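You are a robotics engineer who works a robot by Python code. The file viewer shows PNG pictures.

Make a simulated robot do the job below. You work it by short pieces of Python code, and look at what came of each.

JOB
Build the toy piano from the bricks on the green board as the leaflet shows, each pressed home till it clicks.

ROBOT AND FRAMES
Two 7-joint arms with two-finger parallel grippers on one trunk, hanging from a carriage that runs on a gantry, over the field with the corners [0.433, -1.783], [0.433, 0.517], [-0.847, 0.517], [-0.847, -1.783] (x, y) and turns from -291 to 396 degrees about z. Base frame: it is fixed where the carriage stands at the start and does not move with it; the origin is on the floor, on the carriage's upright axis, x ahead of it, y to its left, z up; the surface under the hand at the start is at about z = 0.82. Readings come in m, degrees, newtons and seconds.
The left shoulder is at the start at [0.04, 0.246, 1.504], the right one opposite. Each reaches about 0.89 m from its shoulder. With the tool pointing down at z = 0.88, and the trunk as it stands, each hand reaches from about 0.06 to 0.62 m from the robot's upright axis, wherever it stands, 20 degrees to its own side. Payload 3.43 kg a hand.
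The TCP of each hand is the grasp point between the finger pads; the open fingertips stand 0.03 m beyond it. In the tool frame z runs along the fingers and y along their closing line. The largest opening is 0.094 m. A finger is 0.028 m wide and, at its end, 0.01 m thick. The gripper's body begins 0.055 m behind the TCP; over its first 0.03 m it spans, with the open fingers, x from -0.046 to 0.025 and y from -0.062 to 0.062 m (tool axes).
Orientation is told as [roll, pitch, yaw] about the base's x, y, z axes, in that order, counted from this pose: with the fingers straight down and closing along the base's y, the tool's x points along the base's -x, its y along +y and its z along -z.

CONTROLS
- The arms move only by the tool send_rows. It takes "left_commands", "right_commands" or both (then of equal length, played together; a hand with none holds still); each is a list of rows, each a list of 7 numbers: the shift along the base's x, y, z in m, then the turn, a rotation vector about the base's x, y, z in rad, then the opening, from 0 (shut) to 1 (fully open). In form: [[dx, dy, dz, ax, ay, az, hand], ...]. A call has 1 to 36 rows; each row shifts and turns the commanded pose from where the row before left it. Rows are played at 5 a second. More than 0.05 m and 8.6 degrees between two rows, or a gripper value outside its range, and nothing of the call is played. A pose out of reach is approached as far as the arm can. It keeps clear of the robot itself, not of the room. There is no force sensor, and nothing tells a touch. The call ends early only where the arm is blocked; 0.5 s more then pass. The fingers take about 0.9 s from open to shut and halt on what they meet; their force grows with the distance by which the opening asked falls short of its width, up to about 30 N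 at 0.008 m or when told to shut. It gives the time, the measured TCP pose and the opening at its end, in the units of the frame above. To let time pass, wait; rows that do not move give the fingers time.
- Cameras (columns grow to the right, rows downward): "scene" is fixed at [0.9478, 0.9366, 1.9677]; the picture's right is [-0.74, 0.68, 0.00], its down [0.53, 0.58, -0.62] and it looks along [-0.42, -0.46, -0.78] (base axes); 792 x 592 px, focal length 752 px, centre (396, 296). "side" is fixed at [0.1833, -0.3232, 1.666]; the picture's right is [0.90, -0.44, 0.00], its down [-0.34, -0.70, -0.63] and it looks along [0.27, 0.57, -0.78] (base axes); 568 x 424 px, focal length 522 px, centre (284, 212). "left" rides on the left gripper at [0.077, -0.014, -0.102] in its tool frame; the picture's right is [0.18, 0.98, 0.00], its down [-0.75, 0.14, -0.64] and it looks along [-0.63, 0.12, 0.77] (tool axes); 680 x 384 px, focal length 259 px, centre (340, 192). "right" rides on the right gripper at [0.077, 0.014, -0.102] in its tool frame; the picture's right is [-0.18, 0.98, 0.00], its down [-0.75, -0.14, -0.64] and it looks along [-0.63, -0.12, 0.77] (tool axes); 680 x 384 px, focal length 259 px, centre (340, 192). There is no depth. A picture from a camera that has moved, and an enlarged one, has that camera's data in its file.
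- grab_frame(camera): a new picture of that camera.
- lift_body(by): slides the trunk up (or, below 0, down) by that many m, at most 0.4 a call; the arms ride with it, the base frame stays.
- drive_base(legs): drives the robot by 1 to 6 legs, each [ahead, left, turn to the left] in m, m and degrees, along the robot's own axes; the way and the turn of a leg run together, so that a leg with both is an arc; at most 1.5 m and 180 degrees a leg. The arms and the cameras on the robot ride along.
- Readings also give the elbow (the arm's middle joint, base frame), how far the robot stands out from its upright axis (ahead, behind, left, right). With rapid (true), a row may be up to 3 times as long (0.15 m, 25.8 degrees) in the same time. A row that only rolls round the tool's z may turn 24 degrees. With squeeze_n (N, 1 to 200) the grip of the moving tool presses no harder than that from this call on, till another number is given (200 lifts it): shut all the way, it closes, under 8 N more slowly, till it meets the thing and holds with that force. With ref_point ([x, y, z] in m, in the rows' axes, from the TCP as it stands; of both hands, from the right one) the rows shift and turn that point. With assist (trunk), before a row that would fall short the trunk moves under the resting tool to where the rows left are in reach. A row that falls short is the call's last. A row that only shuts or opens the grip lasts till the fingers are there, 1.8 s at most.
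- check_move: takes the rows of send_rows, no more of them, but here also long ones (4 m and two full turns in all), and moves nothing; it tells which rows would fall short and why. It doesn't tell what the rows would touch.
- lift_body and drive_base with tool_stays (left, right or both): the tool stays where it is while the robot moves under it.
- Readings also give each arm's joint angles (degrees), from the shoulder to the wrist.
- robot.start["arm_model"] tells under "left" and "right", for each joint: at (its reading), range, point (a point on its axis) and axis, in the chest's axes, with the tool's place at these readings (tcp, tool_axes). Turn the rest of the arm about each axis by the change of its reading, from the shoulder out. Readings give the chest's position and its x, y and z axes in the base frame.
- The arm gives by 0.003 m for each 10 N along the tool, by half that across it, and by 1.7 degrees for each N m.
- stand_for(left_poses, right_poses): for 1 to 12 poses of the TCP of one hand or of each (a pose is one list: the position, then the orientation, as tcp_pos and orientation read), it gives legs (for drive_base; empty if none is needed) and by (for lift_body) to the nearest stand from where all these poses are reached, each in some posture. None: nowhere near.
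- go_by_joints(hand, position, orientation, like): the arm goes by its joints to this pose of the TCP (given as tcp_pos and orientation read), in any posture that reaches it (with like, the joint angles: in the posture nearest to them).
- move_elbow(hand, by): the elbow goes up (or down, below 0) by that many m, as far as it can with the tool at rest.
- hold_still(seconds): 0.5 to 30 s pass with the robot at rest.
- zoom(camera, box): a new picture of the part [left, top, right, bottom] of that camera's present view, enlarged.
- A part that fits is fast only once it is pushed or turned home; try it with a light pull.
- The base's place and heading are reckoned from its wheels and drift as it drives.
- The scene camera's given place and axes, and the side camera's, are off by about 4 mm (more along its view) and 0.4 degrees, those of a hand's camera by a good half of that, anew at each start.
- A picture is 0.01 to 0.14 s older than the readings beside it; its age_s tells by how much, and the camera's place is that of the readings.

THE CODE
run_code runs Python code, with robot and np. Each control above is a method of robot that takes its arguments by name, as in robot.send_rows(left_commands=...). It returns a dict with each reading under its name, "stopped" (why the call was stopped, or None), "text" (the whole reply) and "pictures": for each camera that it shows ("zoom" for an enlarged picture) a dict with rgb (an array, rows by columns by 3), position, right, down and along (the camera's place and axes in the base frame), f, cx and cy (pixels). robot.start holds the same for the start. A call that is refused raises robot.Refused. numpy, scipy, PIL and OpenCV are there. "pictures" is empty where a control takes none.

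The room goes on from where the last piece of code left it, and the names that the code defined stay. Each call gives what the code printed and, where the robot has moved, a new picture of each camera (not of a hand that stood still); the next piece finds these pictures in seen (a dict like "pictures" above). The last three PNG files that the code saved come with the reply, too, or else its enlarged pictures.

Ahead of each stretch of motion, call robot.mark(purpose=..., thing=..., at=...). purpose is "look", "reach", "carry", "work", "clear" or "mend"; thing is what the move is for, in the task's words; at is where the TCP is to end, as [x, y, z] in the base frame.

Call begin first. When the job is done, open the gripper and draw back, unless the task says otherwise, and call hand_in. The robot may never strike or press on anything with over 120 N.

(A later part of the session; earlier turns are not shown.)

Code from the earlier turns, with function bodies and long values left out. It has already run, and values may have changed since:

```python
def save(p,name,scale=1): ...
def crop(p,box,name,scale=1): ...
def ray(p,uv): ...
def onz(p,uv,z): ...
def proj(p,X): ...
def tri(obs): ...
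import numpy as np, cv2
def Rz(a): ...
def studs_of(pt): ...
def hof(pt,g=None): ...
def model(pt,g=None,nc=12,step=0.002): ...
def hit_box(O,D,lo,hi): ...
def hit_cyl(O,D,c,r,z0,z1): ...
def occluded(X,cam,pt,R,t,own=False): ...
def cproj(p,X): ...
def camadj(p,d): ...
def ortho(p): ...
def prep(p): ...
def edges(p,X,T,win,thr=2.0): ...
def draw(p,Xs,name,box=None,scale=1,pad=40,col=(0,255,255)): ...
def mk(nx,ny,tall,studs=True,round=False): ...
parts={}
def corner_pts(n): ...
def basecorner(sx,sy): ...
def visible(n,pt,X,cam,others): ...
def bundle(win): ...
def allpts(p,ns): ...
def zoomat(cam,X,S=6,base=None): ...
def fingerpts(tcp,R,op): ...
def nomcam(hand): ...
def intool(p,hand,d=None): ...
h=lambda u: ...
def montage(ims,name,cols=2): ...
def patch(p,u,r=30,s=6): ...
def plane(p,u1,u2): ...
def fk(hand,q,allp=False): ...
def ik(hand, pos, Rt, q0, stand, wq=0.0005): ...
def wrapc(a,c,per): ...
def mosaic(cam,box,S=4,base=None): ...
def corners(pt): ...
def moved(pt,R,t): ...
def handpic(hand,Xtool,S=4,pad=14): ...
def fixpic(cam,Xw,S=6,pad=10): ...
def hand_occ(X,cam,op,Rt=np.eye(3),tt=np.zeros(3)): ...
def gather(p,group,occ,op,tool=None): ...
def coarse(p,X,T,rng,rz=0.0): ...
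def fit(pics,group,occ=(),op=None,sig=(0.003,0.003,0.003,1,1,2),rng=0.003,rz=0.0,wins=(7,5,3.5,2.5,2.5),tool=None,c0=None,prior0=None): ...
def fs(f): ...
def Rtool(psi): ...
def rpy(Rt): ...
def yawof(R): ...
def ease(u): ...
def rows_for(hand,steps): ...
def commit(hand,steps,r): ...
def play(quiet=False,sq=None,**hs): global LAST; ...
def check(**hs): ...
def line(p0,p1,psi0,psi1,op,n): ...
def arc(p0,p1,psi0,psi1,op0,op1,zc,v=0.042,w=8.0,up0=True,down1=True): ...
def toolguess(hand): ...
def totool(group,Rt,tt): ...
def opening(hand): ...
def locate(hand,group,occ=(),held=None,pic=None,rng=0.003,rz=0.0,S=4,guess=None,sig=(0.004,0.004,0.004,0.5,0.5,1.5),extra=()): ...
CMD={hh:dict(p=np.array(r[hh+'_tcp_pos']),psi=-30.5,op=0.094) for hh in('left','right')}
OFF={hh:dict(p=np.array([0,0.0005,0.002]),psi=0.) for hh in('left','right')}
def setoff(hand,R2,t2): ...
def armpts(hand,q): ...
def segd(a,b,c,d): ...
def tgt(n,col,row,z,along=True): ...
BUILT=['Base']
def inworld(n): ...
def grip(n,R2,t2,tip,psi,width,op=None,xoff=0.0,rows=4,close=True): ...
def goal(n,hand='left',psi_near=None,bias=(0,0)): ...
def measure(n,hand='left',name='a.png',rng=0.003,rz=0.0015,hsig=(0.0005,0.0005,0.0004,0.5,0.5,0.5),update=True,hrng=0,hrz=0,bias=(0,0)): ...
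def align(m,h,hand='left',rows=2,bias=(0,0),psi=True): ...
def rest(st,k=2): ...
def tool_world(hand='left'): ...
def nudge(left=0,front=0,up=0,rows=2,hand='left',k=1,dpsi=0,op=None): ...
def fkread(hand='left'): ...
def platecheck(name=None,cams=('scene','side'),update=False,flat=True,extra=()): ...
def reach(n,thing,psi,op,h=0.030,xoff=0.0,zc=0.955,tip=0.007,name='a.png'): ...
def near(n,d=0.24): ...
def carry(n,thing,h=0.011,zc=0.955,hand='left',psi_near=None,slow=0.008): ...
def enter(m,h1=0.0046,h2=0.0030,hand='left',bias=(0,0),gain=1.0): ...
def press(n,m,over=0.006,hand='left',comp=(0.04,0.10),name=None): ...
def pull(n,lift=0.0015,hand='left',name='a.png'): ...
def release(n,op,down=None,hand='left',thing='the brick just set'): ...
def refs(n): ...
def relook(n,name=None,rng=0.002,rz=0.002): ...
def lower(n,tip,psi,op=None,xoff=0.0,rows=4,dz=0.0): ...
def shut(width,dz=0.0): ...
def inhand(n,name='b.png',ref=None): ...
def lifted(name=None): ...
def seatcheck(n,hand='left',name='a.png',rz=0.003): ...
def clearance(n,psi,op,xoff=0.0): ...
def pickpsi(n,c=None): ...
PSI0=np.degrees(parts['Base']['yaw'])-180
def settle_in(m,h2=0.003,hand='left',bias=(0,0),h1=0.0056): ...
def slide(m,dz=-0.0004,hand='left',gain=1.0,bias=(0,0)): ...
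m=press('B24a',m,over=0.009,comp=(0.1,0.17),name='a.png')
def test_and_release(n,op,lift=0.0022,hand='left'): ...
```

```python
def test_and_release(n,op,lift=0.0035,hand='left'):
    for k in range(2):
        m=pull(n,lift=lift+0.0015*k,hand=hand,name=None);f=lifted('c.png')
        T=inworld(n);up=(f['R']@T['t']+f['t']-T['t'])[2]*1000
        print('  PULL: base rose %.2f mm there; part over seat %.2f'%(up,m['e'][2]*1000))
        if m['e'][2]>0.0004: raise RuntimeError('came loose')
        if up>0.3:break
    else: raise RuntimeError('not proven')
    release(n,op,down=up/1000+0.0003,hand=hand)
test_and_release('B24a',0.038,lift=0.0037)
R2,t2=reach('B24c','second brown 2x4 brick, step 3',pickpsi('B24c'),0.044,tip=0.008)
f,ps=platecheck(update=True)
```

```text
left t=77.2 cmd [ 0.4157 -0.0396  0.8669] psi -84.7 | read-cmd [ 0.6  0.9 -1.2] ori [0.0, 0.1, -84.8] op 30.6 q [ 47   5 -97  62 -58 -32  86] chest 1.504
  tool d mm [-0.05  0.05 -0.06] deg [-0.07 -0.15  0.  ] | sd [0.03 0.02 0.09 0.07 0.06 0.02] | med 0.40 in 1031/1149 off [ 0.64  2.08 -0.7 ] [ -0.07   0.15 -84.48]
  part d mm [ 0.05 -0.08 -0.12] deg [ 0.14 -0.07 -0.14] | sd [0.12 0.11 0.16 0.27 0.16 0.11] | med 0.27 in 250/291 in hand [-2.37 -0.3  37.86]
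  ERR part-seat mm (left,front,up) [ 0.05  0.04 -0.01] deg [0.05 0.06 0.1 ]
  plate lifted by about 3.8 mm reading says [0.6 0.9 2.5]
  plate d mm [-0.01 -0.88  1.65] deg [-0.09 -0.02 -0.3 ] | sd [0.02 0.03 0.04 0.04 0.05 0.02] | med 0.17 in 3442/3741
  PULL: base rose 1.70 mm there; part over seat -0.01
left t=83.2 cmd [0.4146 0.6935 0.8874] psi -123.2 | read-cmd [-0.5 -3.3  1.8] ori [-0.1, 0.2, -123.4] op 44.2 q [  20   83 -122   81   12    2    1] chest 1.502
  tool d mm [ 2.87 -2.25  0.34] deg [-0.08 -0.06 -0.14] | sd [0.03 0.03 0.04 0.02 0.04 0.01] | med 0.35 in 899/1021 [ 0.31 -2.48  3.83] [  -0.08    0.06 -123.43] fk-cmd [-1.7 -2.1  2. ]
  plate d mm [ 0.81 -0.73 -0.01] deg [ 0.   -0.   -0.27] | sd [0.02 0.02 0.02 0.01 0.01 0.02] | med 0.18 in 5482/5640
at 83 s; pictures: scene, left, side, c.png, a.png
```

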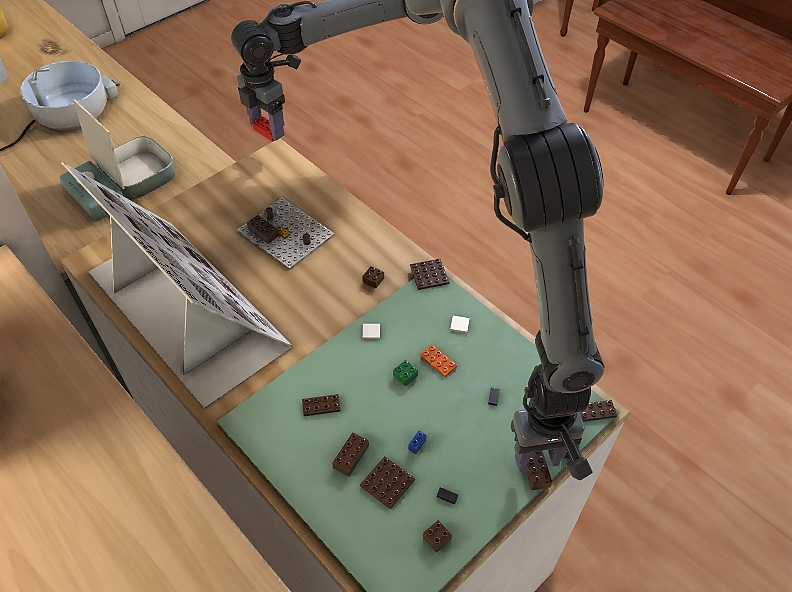

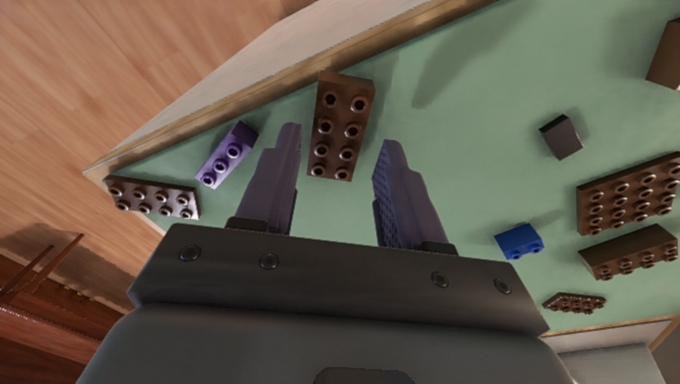

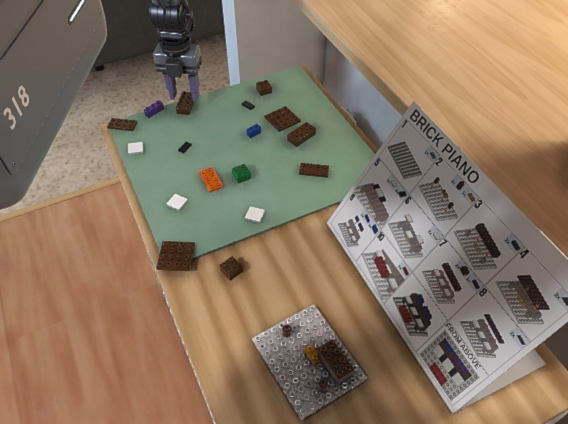

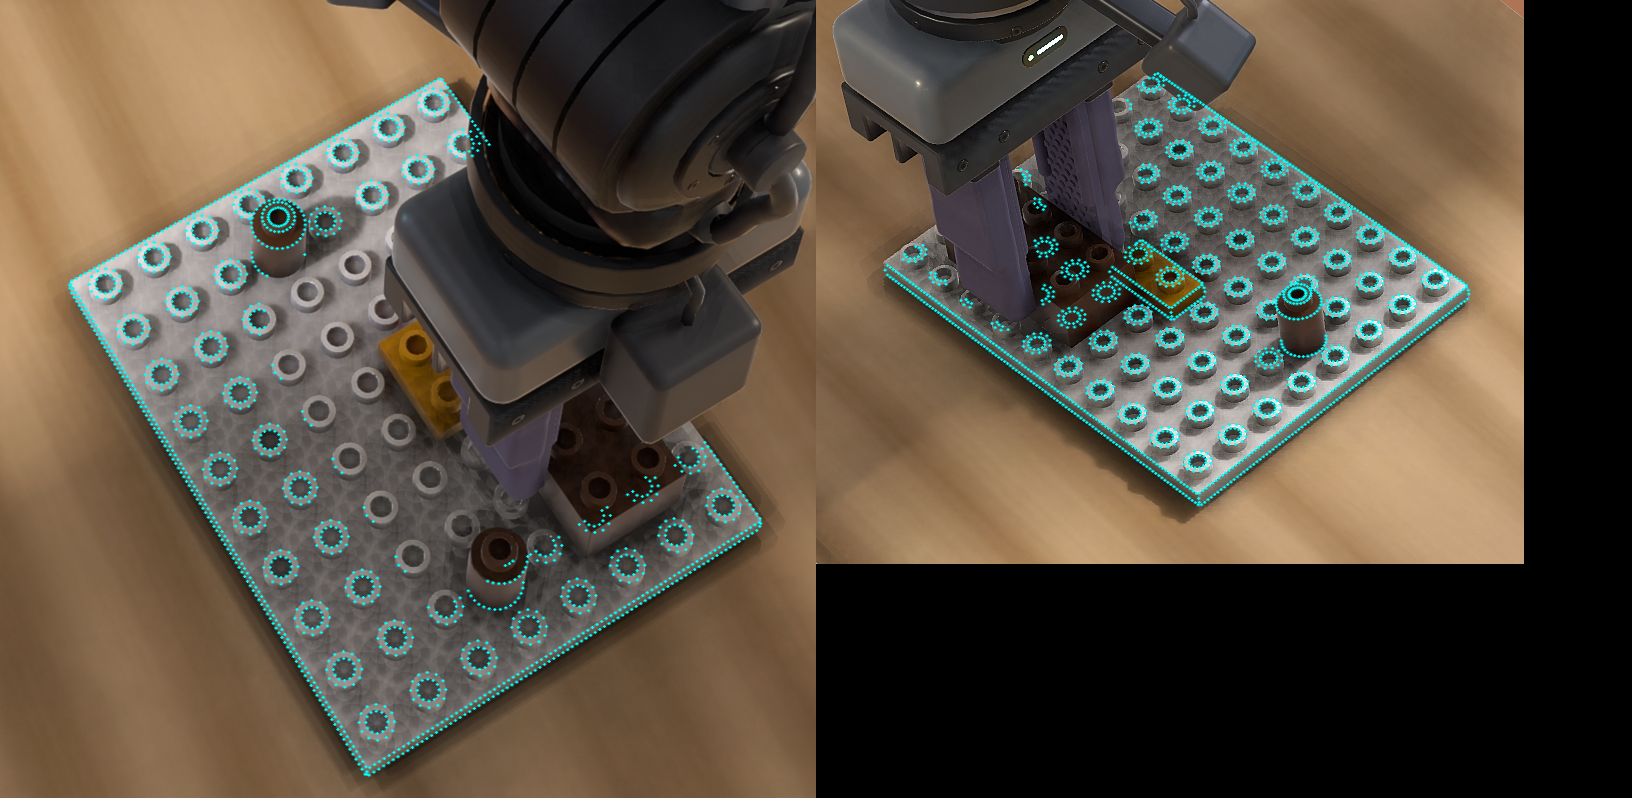

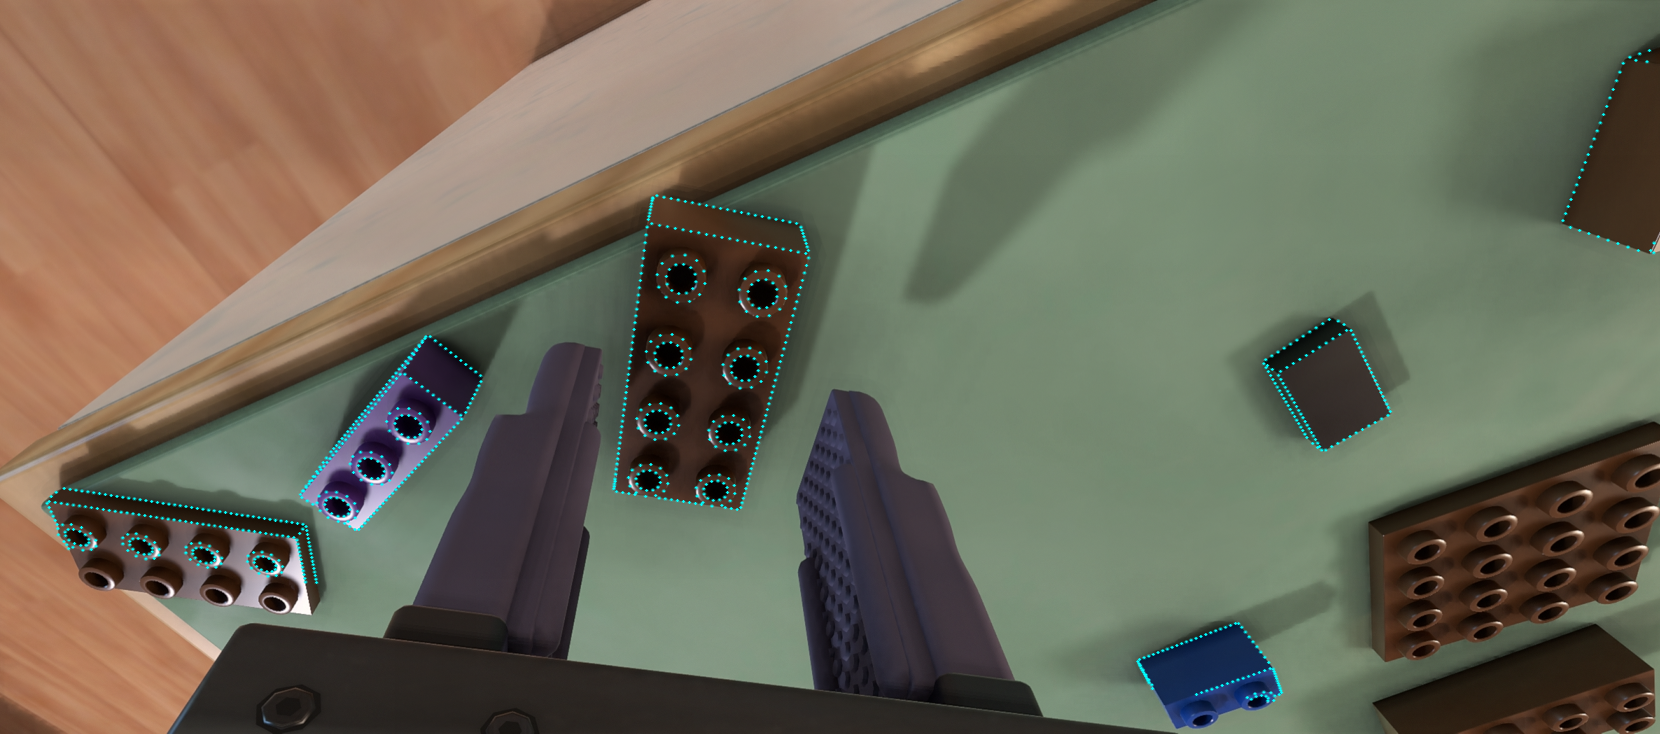

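```python
MB=np.array([0.0003,0.0011,0.0028]);MP=np.array([0.0004,0.0017,0.0031])
def grip(n,R2,t2,tip,psi,width,op=None,xoff=0.0,rows=4,close=True,rho=0.3):
    setoff('left',R2,t2);c=CMD['left'];pt=parts[n]
    OFF['left']['p']=MB+rho*(OFF['left']['p']-MB);OFF['left']['psi']=-0.15+0.5*(OFF['left']['psi']+0.15)
    g=pt['t']+[0,0,0.030+tip]+Rtool(psi)@np.array([xoff,0,0])-OFF['left']['p']
    st=line(c['p'],g,c['psi'],psi-OFF['left']['psi'],op or c['op'],rows)
    st+=[(g,st[-1][1],max(0,width-0.011))] if close else [st[-1]]
    play(left=st)
def blend(m,rho=0.25,hand='left',mean=None):
    """the measured error, less the part of the arm's offset that dies away"""
    mm=dict(m);mean=MP if mean is None else mean
    mm['ew']=m['ew']-(1-rho)*(OFF[hand]['p']-mean);return mm
grip('B24c',R2,t2,0.008,pickpsi('B24c'),0.0316,op=0.044)
pic=inhand('B24c',name=None)
def newplate():
    global PSI0
    PSI0=np.degrees(parts['Base']['yaw'])-180
newplate();OFFP=dict(p=MP.copy(),psi=-0.05)
carry('B24c','second brown 2x4 brick, step 3',h=0.024,slow=0.006)
m=measure('B24c',update=False,rz=0.003)
```

```text
left t=85.0 cmd [0.4143 0.6946 0.8658] psi -123.1 | read-cmd [-0.3 -1.   1.1] ori [-0.1, 0.1, -123.4] op 30.3 q [  17   78 -122   75   14    3    4] chest 1.502
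  tool d mm [-0.24 -0.3  -0.19] deg [-0.12  0.1  -0.12] | sd [0.11 0.13 0.12 0.08 0.14 0.06] | med 0.36 in 254/316 [0.77 0.07 2.92] [  -0.12   -0.1  -123.41]
  part d mm [ 0.04 -0.06 -0.05] deg [ 0.2  -0.06  0.03] | sd [0.12 0.1  0.15 0.26 0.16 0.11] | med 0.29 in 278/301
  in hand [-0.18 -0.35 37.75] [   0.08   -0.04 -179.91]
left t=90.4 cmd [0.411  0.0215 0.887 ] psi -84.8 | read-cmd [-1.3  1.2  0.1] ori [-0.1, 0.0, -85.0] op 30.3 q [ 42  18 -91  80 -62 -40  88] chest 1.504
  fk-cmd [-0.4 -0.3  0.3]
  tool d mm [ 0.42  1.   -0.66] deg [-0.16  0.05 -0.11] | sd [0.03 0.04 0.09 0.06 0.05 0.02] | med 0.30 in 1267/1367 off [-0.48  1.22  2.45] [ -0.16  -0.05 -85.  ]
  part d mm [-0.03 -0.06  0.03] deg [ 0.17 -0.06  0.01] | sd [0.12 0.09 0.16 0.24 0.16 0.11] | med 0.34 in 274/301 in hand [-0.21 -0.41 37.79]
  ERR part-seat mm (left,front,up) [-0.45  1.08 23.32] deg [-0.11  0.4  -0.12]
at 90 s; pictures: scene, left, side, a.png
```

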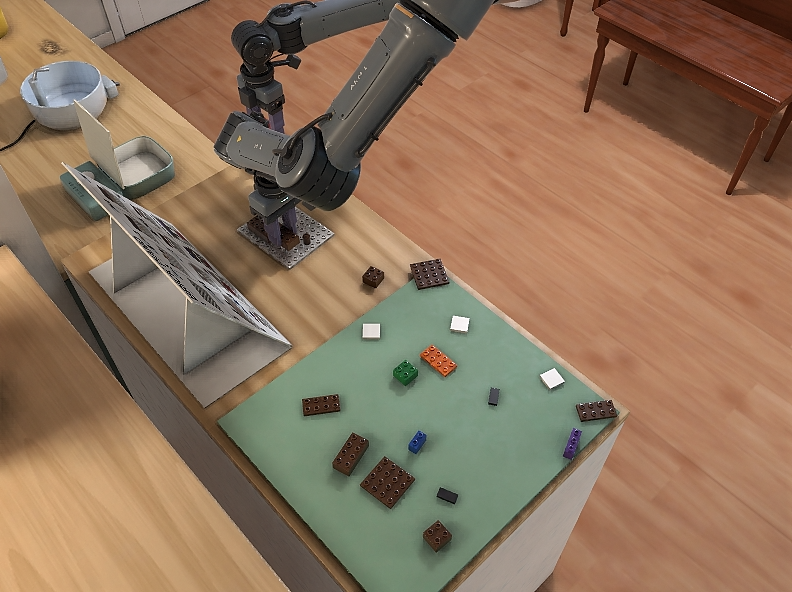

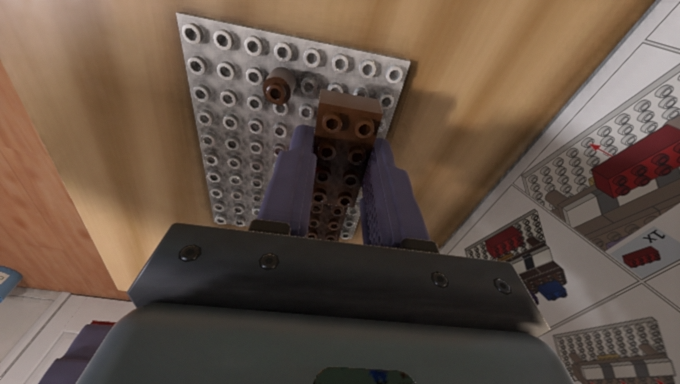

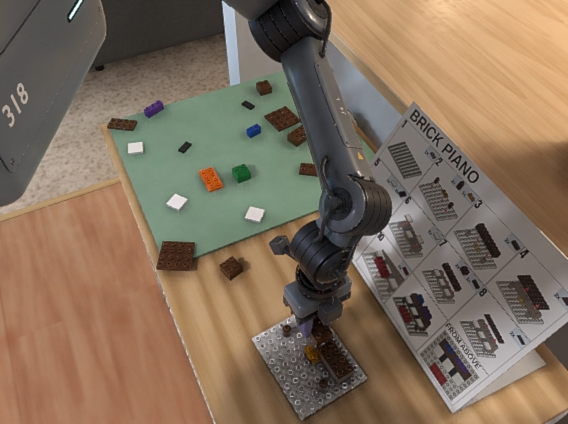

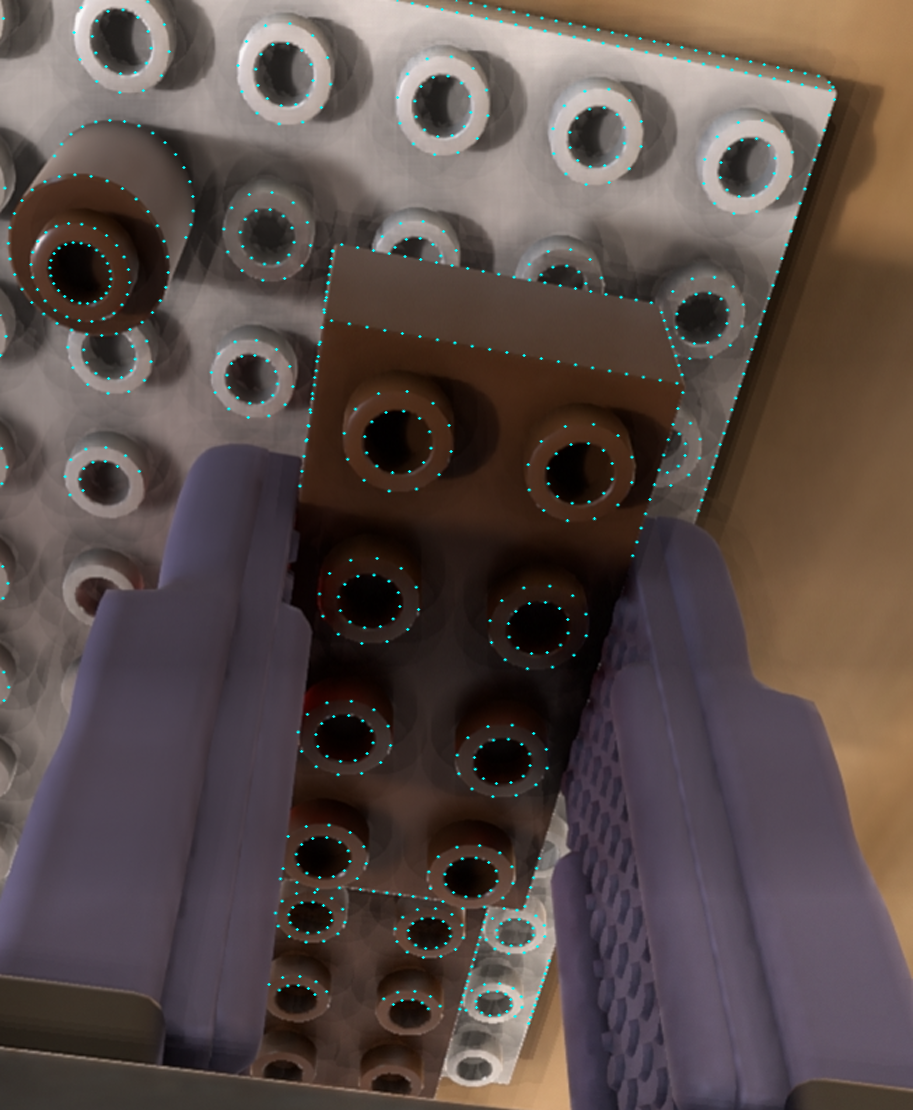

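```python
def lower_beside(m,h,bias,hand='left',rho=0.25,rows=4):
    c=CMD[hand];e=align(blend(m,rho,hand),h,hand,bias=bias)[-1]
    p0=c['p'];st=[]
    for i in range(rows):
        u=ease((i+1)/rows);st.append((np.r_[e[0][:2],p0[2]+(e[0][2]-p0[2])*(u if i else u*0.5)],e[1],e[2]))
    play(**{hand:rest(st,1)});OFF[hand]['p']=MP+rho*(OFF[hand]['p']-MP) if hand=='left' else OFF[hand]['p']
lower_beside(m,0.0054,(0.0012,-0.0008))
m=measure('B24c',rng=0.002,rz=0.002,update=False)
```

```text
left t=91.5 cmd [0.4121 0.023  0.8686] psi -84.7 | read-cmd [-0.5 -0.6  0.6] ori [-0.2, 0.0, -85.0] op 30.3 q [ 42  17 -94  76 -58 -39  85] chest 1.502
  tool d mm [ 0.92 -0.01 -0.94] deg [-0.16  0.06 -0.07] | sd [0.03 0.03 0.08 0.06 0.05 0.02] | med 0.31 in 1069/1188 off [0.35 0.7  2.  ] [ -0.16  -0.06 -84.95]
  part d mm [ 0.02 -0.02 -0.03] deg [ 0.06 -0.02 -0.  ] | sd [0.11 0.09 0.15 0.24 0.16 0.11] | med 0.32 in 273/301 in hand [-0.16 -0.37 37.72]
  ERR part-seat mm (left,front,up) [ 0.35 -0.93  4.52] deg [-0.07  0.29 -0.06]
at 91 s; pictures: scene, left, side, a.png
```

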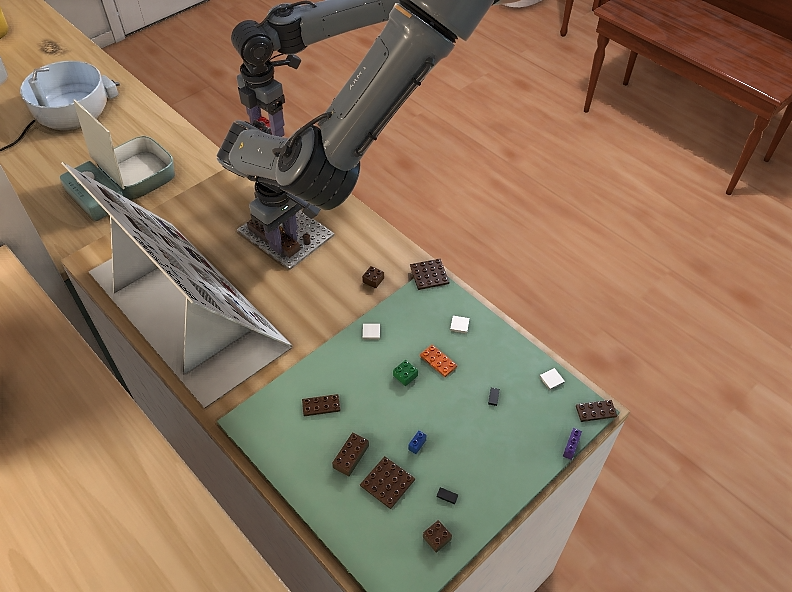

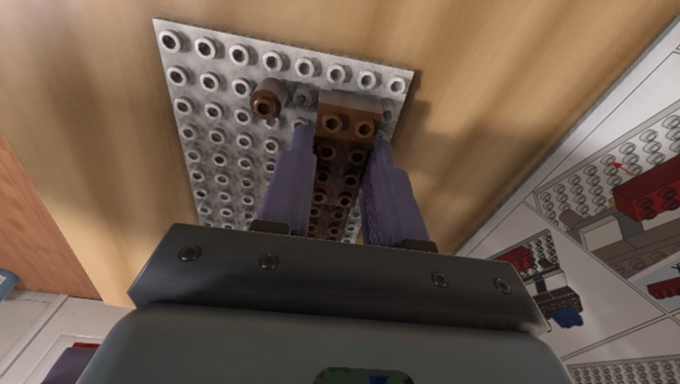

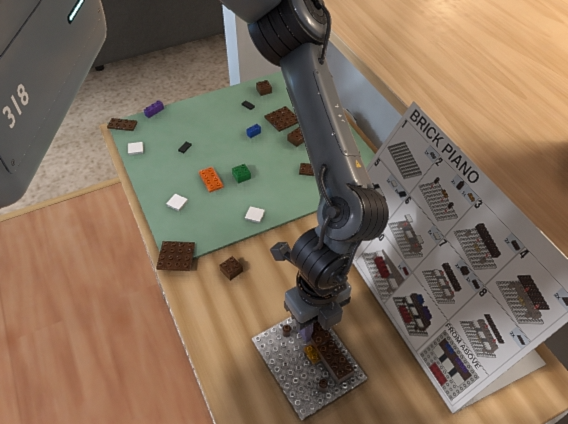

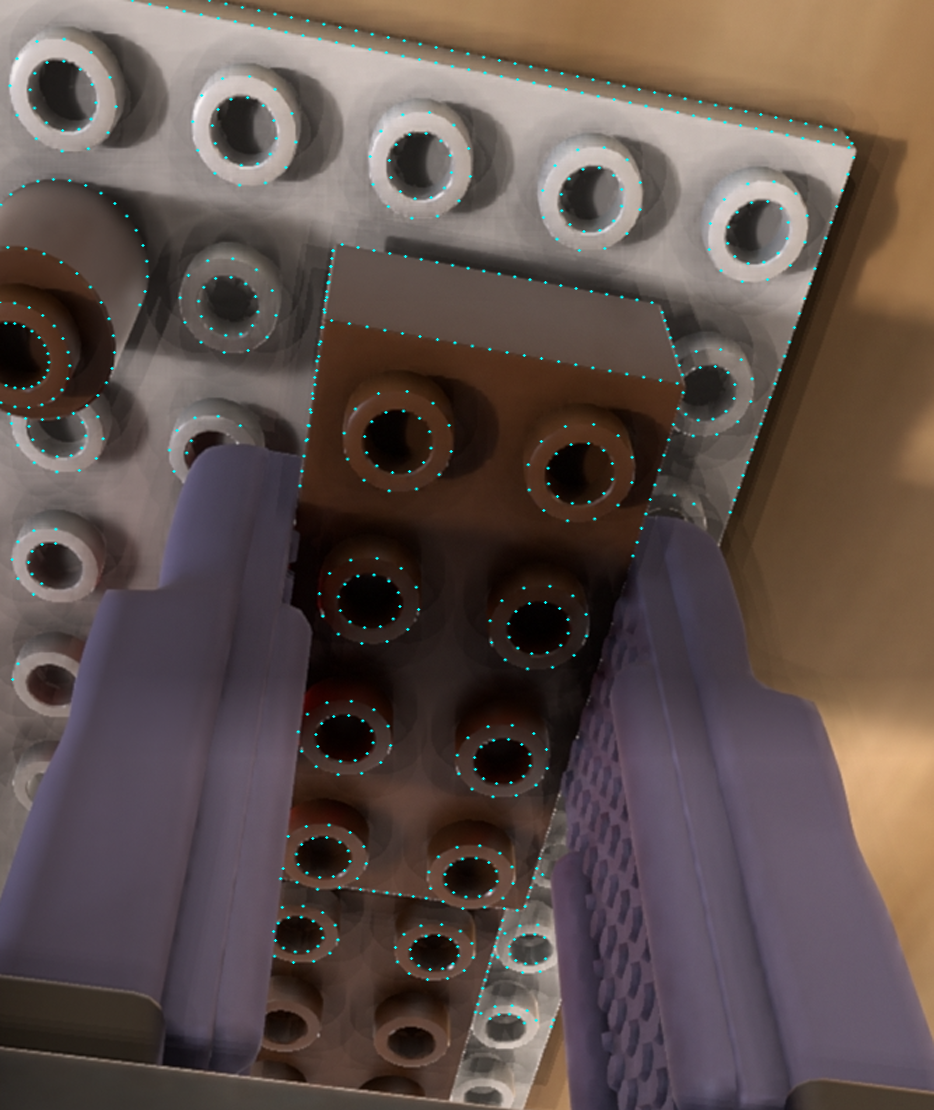

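```python
def get_in(n,m,hand='left',bias=(0,0),tries=3):
    for k in range(tries):
        z=m['e'][2];lat=np.hypot(*m['e'][:2])
        if z<0.0037 and lat<0.0005: return m
        if z>0.0044: enter(m,hand=hand,bias=bias,h2=0.0028)
        else: slide(m,hand=hand,bias=bias,dz=-0.0004 if lat>0.0004 else -0.001)
        m=measure(n,hand,rng=0.001,rz=0.002,update=False)
    if m['e'][2]<0.0037 and np.hypot(*m['e'][:2])<0.0005: return m
    raise RuntimeError('not entered')
robot.mark(purpose='work',thing='press the 2x4 brick home',at=list(map(float,goal('B24c')[1])))
m=get_in('B24c',m)
m=press('B24c',m,over=0.009,comp=(0.1,0.17),name='a.png')
```

```text
left t=92.5 cmd [0.4112 0.0225 0.8669] psi -84.6 | read-cmd [ 0.5 -0.3  0.6] ori [-0.1, 0.0, -85.0] op 30.3 q [ 42  17 -94  76 -58 -39  85] chest 1.503
  tool d mm [-0.11  0.2   0.9 ] deg [-0.05  0.1   0.05] | sd [0.03 0.03 0.08 0.06 0.05 0.02] | med 0.30 in 1064/1178 off [0.16 0.85 2.89] [ -0.05  -0.1  -84.83]
  part d mm [ 0.02 -0.03 -0.04] deg [ 0.08 -0.04  0.  ] | sd [0.12 0.1  0.15 0.24 0.16 0.11] | med 0.35 in 272/301 in hand [-0.16 -0.38 37.71]
  ERR part-seat mm (left,front,up) [0.13 0.12 3.71] deg [-0.13  0.21  0.05]
left t=93.4 cmd [0.4113 0.0224 0.8659] psi -84.7 | read-cmd [ 0.3 -0.2  1.4] ori [-0.2, 0.0, -85.0] op 30.3 q [ 42  16 -94  76 -58 -39  85] chest 1.503
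  tool d mm [-0.06  0.12  0.82] deg [-0.16  0.03  0.03] | sd [0.03 0.03 0.08 0.06 0.05 0.02] | med 0.30 in 1067/1177 off [0.12 0.92 3.71] [ -0.16  -0.03 -84.85]
  part d mm [ 0.02 -0.04 -0.04] deg [ 0.08 -0.03 -0.  ] | sd [0.12 0.1  0.15 0.24 0.16 0.11] | med 0.32 in 272/301 in hand [-0.16 -0.39 37.72]
  ERR part-seat mm (left,front,up) [0.12 0.11 3.52] deg [-0.05  0.32  0.03]
left t=94.7 cmd [0.4097 0.0232 0.8534] psi -84.7 | read-cmd [ 0.9  0.  11.1] ori [-0.2, 0.0, -85.0] op 30.3 q [ 42  16 -94  75 -57 -38  84] chest 1.503
  tool d mm [0.03 0.11 0.15] deg [-0.22  0.04 -0.07] | sd [0.03 0.03 0.08 0.06 0.05 0.02] | med 0.30 in 1029/1137 off [ 1.74  0.16 12.86] [ -0.22  -0.04 -84.92]
  part d mm [-0.    0.   -0.04] deg [-0.04 -0.04  0.  ] | sd [0.12 0.11 0.16 0.27 0.15 0.11] | med 0.32 in 271/293 in hand [-0.19 -0.35 37.71]
  ERR part-seat mm (left,front,up) [0.08 0.1  0.15] deg [-0.07  0.26 -0.04]
at 95 s; pictures: scene, left, side, a.png
```

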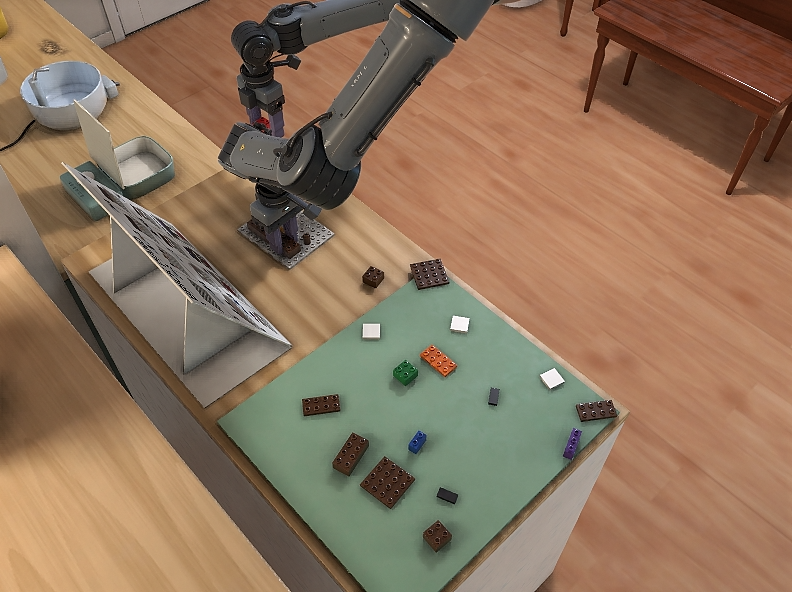

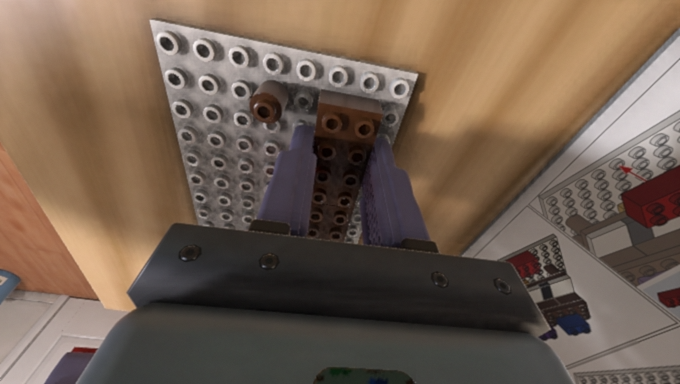

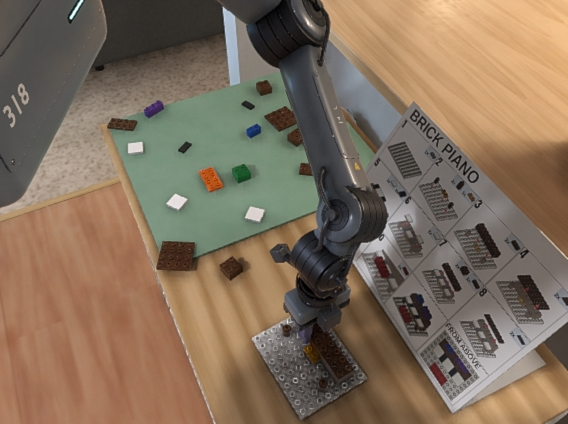

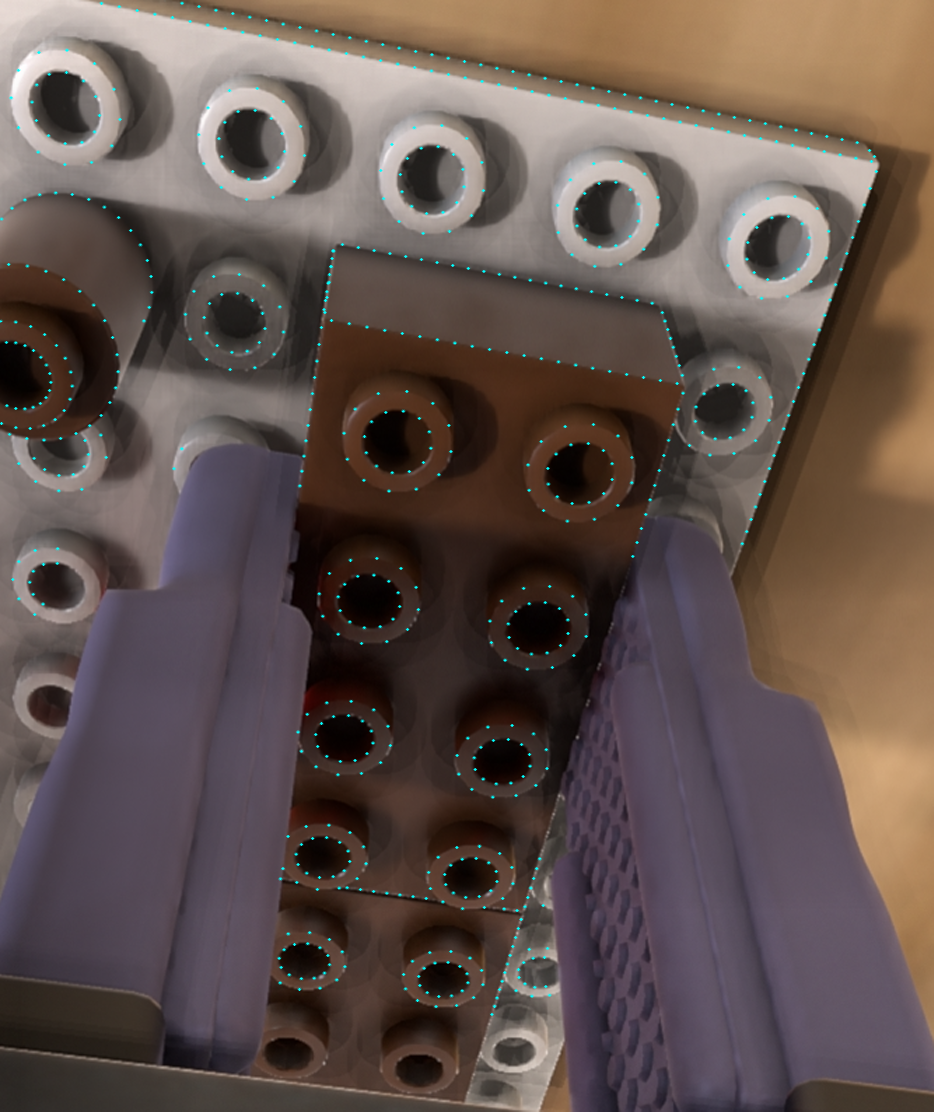

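```python
def test_and_release(n,op,lift=0.0033,hand='left'):
    for k in range(2):
        m=pull(n,lift=lift+0.0015*k,hand=hand,name=None);f=lifted()
        T=inworld(n);up=(f['R']@T['t']+f['t']-T['t'])[2]*1000
        print('  PULL: base rose %.2f mm there; part over seat %.2f'%(up,m['e'][2]*1000))
        if m['e'][2]>0.0004: raise RuntimeError('came loose')
        if up>0.3:break
    else: raise RuntimeError('not proven')
    release(n,op,down=up/1000+0.0003,hand=hand)
test_and_release('B24c',0.038)
R2,t2=reach('P44a','brown 4x4 plate, step 4',pickpsi('P44a'),0.078,h=0.018,zc=0.93,tip=0.002)
f,ps=platecheck(update=True);newplate()
```

```text
left t=95.6 cmd [0.4113 0.0224 0.8657] psi -84.7 | read-cmd [1.1 2.  0.6] ori [0.0, 0.2, -85.0] op 30.3 q [ 42  17 -93  76 -58 -39  84] chest 1.502
  tool d mm [0.06 0.13 0.11] deg [-0.24  0.08  0.01] | sd [0.03 0.03 0.08 0.06 0.05 0.02] | med 0.34 in 1033/1141 off [0.12 0.9  0.52] [ -0.24  -0.08 -84.91]
  part d mm [-0.01 -0.01 -0.05] deg [-0.01 -0.05  0.01] | sd [0.12 0.1  0.15 0.24 0.16 0.11] | med 0.32 in 278/301 in hand [-0.19 -0.36 37.71]
  ERR part-seat mm (left,front,up) [0.04 0.14 0.12] deg [-0.12  0.3  -0.04]
  plate lifted by about 3.2 mm reading says [1.1 2.  3.9]
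  plate d mm [0.61 1.61 1.56] deg [ 0.09 -0.13 -0.1 ] | sd [0.03 0.05 0.05 0.07 0.06 0.02] | med 0.21 in 3055/3354
  PULL: base rose 0.18 mm there; part over seat 0.12
left t=96.5 cmd [0.4113 0.0224 0.8672] psi -84.7 | read-cmd [-0.2  0.9 -0.7] ori [0.0, 0.1, -85.0] op 30.3 q [ 42  17 -93  76 -58 -39  85] chest 1.502
  tool d mm [0.07 0.13 0.1 ] deg [-0.24  0.09  0.  ] | sd [0.03 0.03 0.08 0.06 0.05 0.02] | med 0.38 in 1029/1141 off [ 0.12  0.9  -0.99] [ -0.24  -0.09 -84.91]
  part d mm [-0.   -0.02 -0.05] deg [ 0.02 -0.04  0.02] | sd [0.12 0.1  0.15 0.24 0.16 0.11] | med 0.33 in 271/301 in hand [-0.19 -0.37 37.7 ]
  ERR part-seat mm (left,front,up) [0.04 0.15 0.11] deg [-0.12  0.33 -0.04]
  plate lifted by about 4.7 mm reading says [-0.2  0.9  4.1]
  plate d mm [-0.11  0.65  3.57] deg [ 0.07 -0.15 -0.05] | sd [0.03 0.05 0.06 0.08 0.06 0.03] | med 0.23 in 2946/3266
  PULL: base rose 2.19 mm there; part over seat 0.11
left t=100.4 cmd [0.2484 0.2776 0.8754] psi -118.7 | read-cmd [ 1.1 -0.  -1.7] ori [-0.2, 0.0, -118.8] op 78.1 q [  36   42 -127  112  -16  -58   43] chest 1.503
  tool d mm [-0.67 -1.14 -3.01] deg [-0.18  0.08  0.01] | sd [0.06 0.03 0.12 0.07 0.08 0.04] | med 0.25 in 670/725 [1.41 1.23 0.48] [  -0.18   -0.08 -118.81] fk-cmd [ 1.1  0.7 -2.2]
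  plate d mm [-0.25  0.78 -0.  ] deg [ 0.   -0.   -0.11] | sd [0.02 0.02 0.02 0.01 0.01 0.02] | med 0.21 in 5632/5836
at 100 s; pictures: scene, left, side, a.png
```

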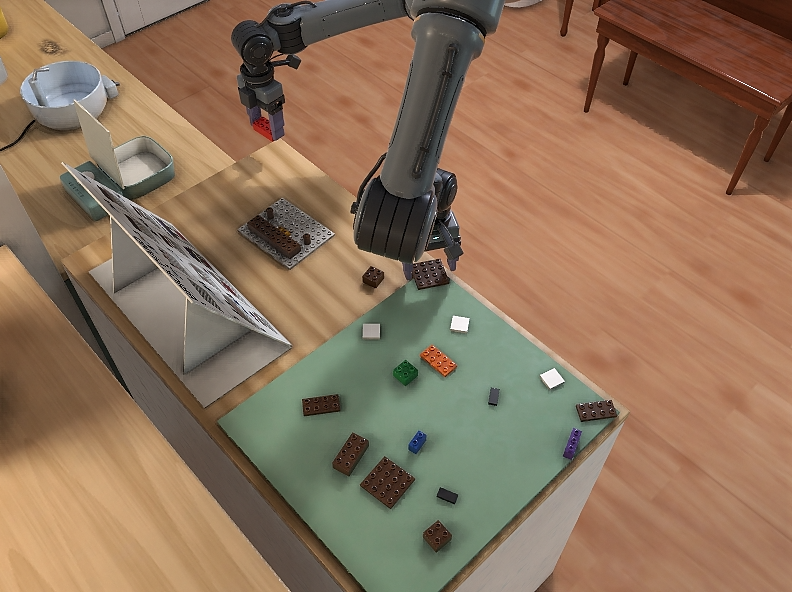

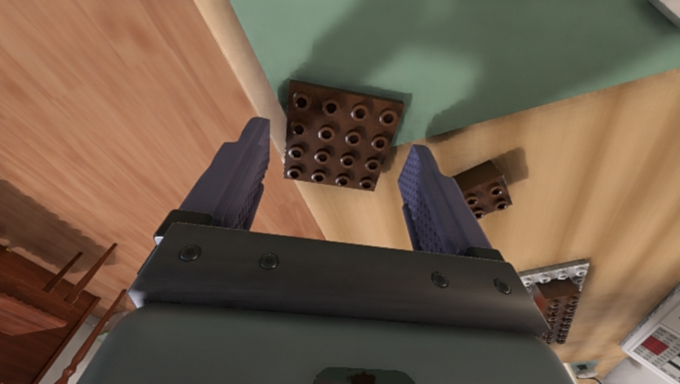

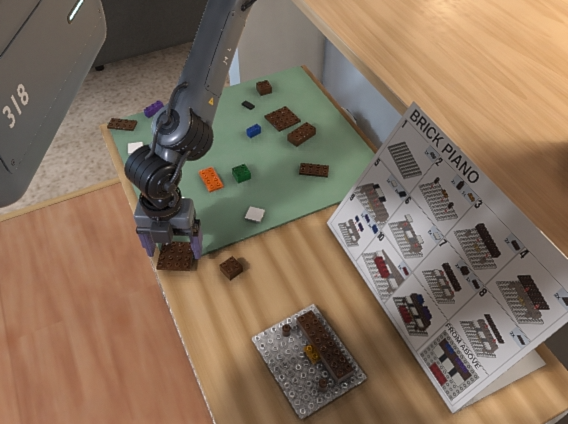

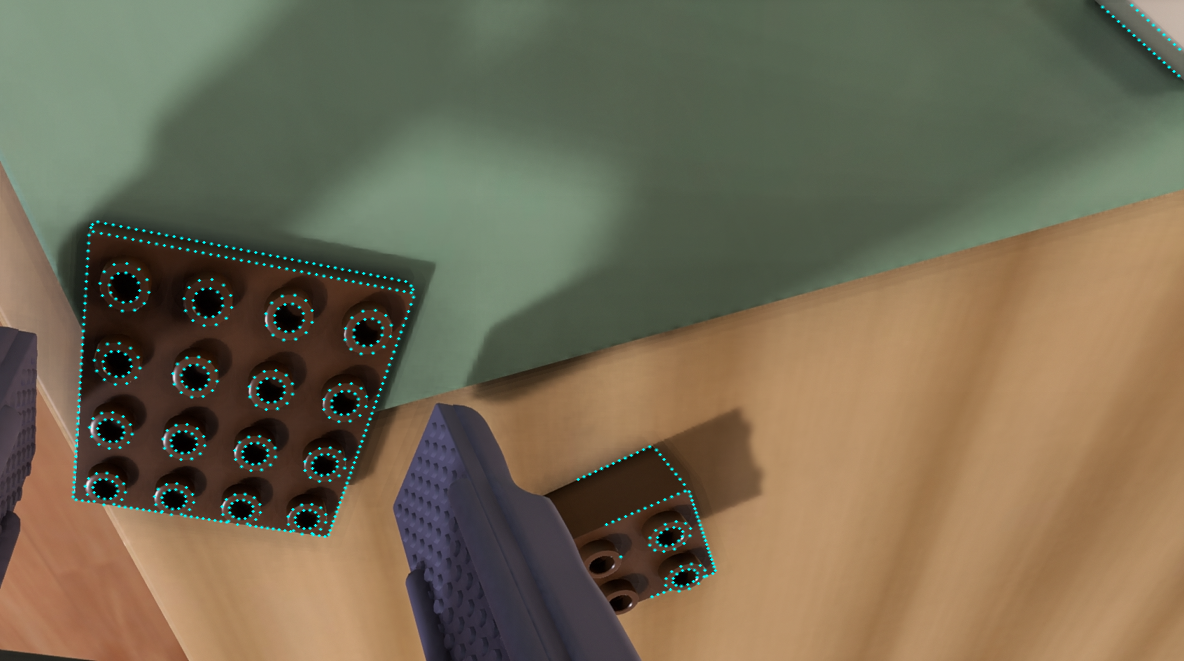

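```python
def lifted(name=None,held=None):
    grp=[inworld(k) for k in BUILT+([held] if held else [])];X=np.vstack([corners(q) for q in grp])
    ps=[fixpic(c,X) for c in ('scene','side')]
    best=None
    for z0 in(0.0003,0.002):
        g=[moved(q,np.eye(3),np.array([0,0,z0])) for q in grp]
        f=fit(ps[::-1],g,op=opening('left'),tool=toolguess('left'),rng=0.003,sig=(0.003,0.003,0.003,1,1,2),c0=parts['Base']['t']+[0,0,z0],wins=(7,6,5,3.5,2.5,2.5))
        f['x'][2]+=z0;f['t']=f['t']+f['R']@np.array([0,0,z0])
        if best is None or f['n']>best['n']:best=f
    print('  plate',fs(best))
    if name: montage([draw(p,X,None,box=[0,0,*p['rgb'].shape[1::-1]]) for p,X in zip(ps[::-1],best['X'])],name)
    return best
grip('P44a',R2,t2,0.0017,pickpsi('P44a'),0.0636,op=0.076,rho=0.4)
pic=inhand('P44a',name='b.png')
```

```text
left t=102.1 cmd [0.2477 0.2777 0.8608] psi -118.7 | read-cmd [ 0.2  1.4 -0.2] ori [-0.2, 0.0, -118.8] op 62.7 q [  34   42 -126  109  -14  -57   40] chest 1.502
  tool d mm [-0.93  0.37 -0.55] deg [-0.03  0.03 -0.04] | sd [0.65 0.3  0.63 0.28 0.24 0.32] | med 0.21 in 161/168 [0.9  2.15 1.32] [  -0.03   -0.03 -118.86]
  part d mm [ 0.55 -0.66  0.14] deg [-0.07  0.01  0.14] | sd [0.08 0.04 0.12 0.16 0.13 0.08] | med 0.20 in 523/555
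  in hand [-0.38 -0.29 31.29] [ -0.04   0.11 -90.09]
at 102 s; pictures: scene, left, side, b.png
```

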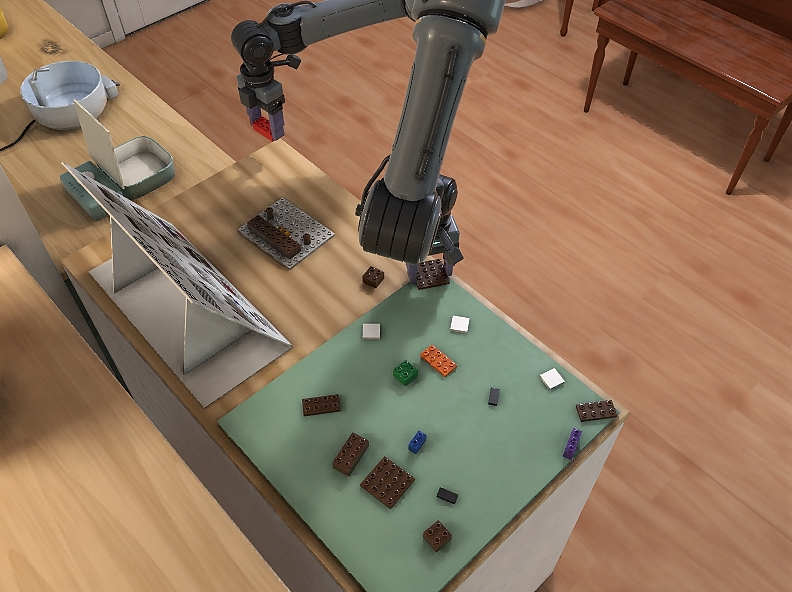

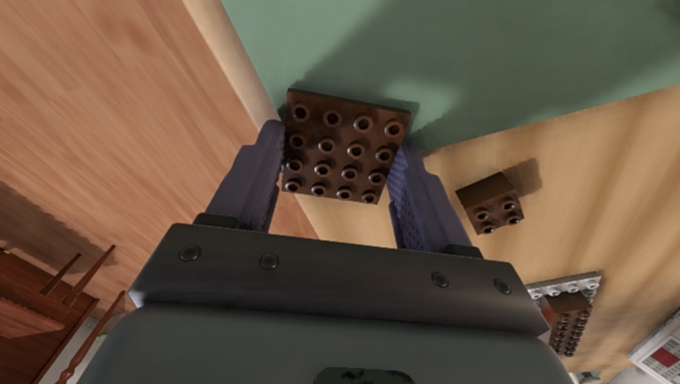

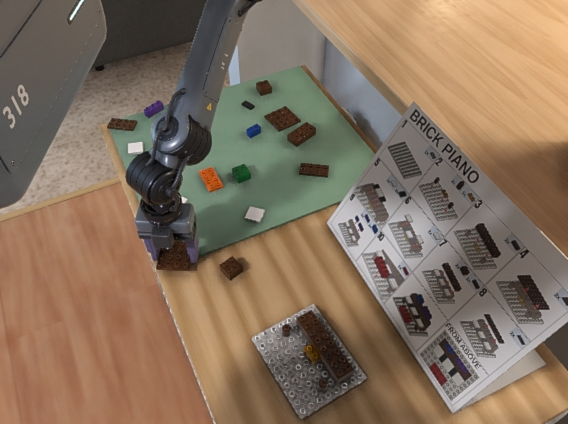

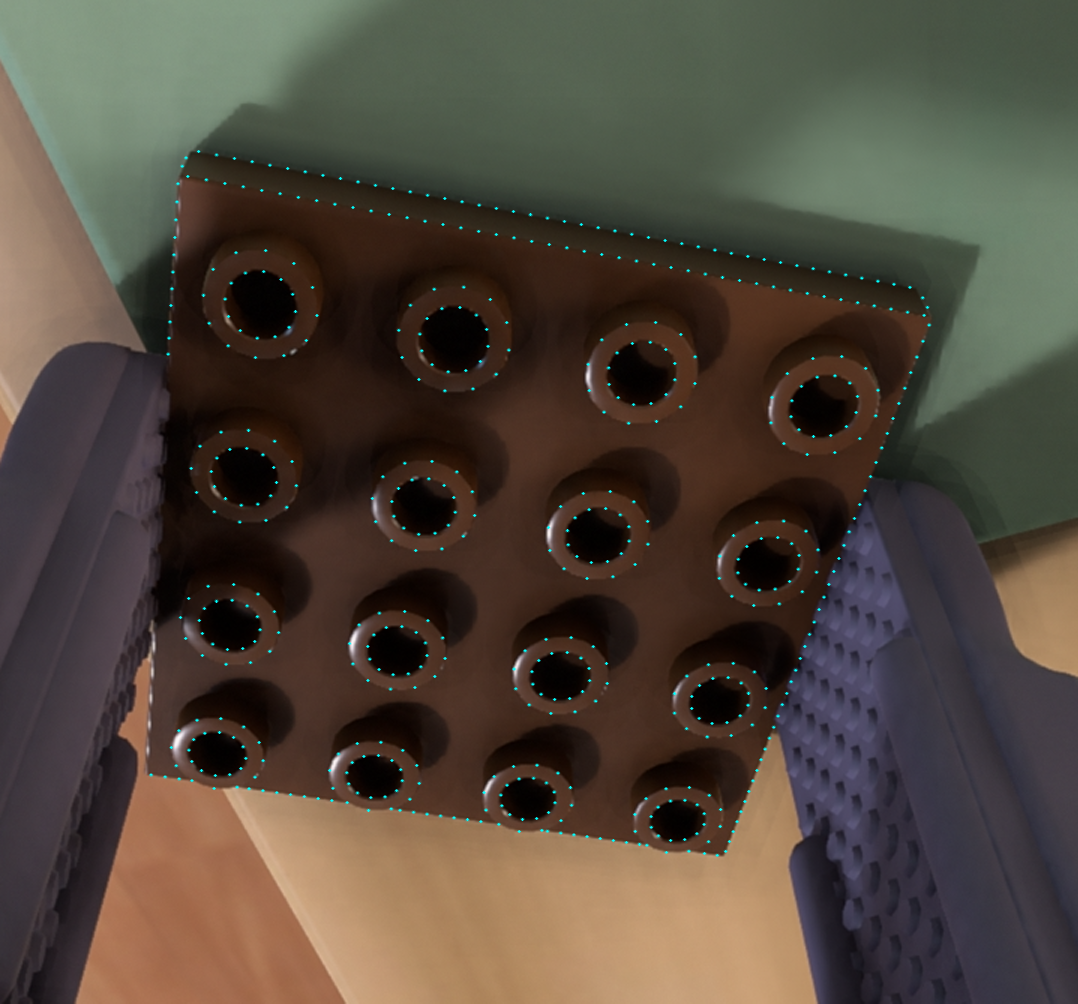

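```python
MP=np.array([0.0004,0.0015,0.0030]);OFFP=dict(p=MP.copy(),psi=-0.12)
carry('P44a','brown 4x4 plate, step 4',h=0.009,zc=0.935)
m=measure('P44a',update=True,rz=0.003)
```

```text
left t=105.8 cmd [ 0.4005 -0.0425  0.8848] psi -84.7 | read-cmd [-0.   1.6 -0. ] ori [0.3, -0.1, -85.0] op 62.7 q [ 41   7 -86  67 -63 -42  83] chest 1.503
  fk-cmd [ 0.6  0.8 -0.6]
  tool d mm [-0.69 -0.17 -1.18] deg [ 0.21  0.06 -0.23] | sd [0.04 0.04 0.09 0.06 0.09 0.03] | med 0.39 in 820/945 off [0.4  2.23 1.82] [  0.21  -0.06 -85.04]
  part d mm [-0.13  0.02  0.14] deg [ 0.02 -0.03 -0.02] | sd [0.08 0.04 0.12 0.17 0.14 0.08] | med 0.32 in 479/556 in hand [-0.51 -0.27 31.43]
  ERR part-seat mm (left,front,up) [ 0.56 -0.2   7.68] deg [-0.3   0.02 -0.21]
at 106 s; pictures: scene, left, side, a.png
```

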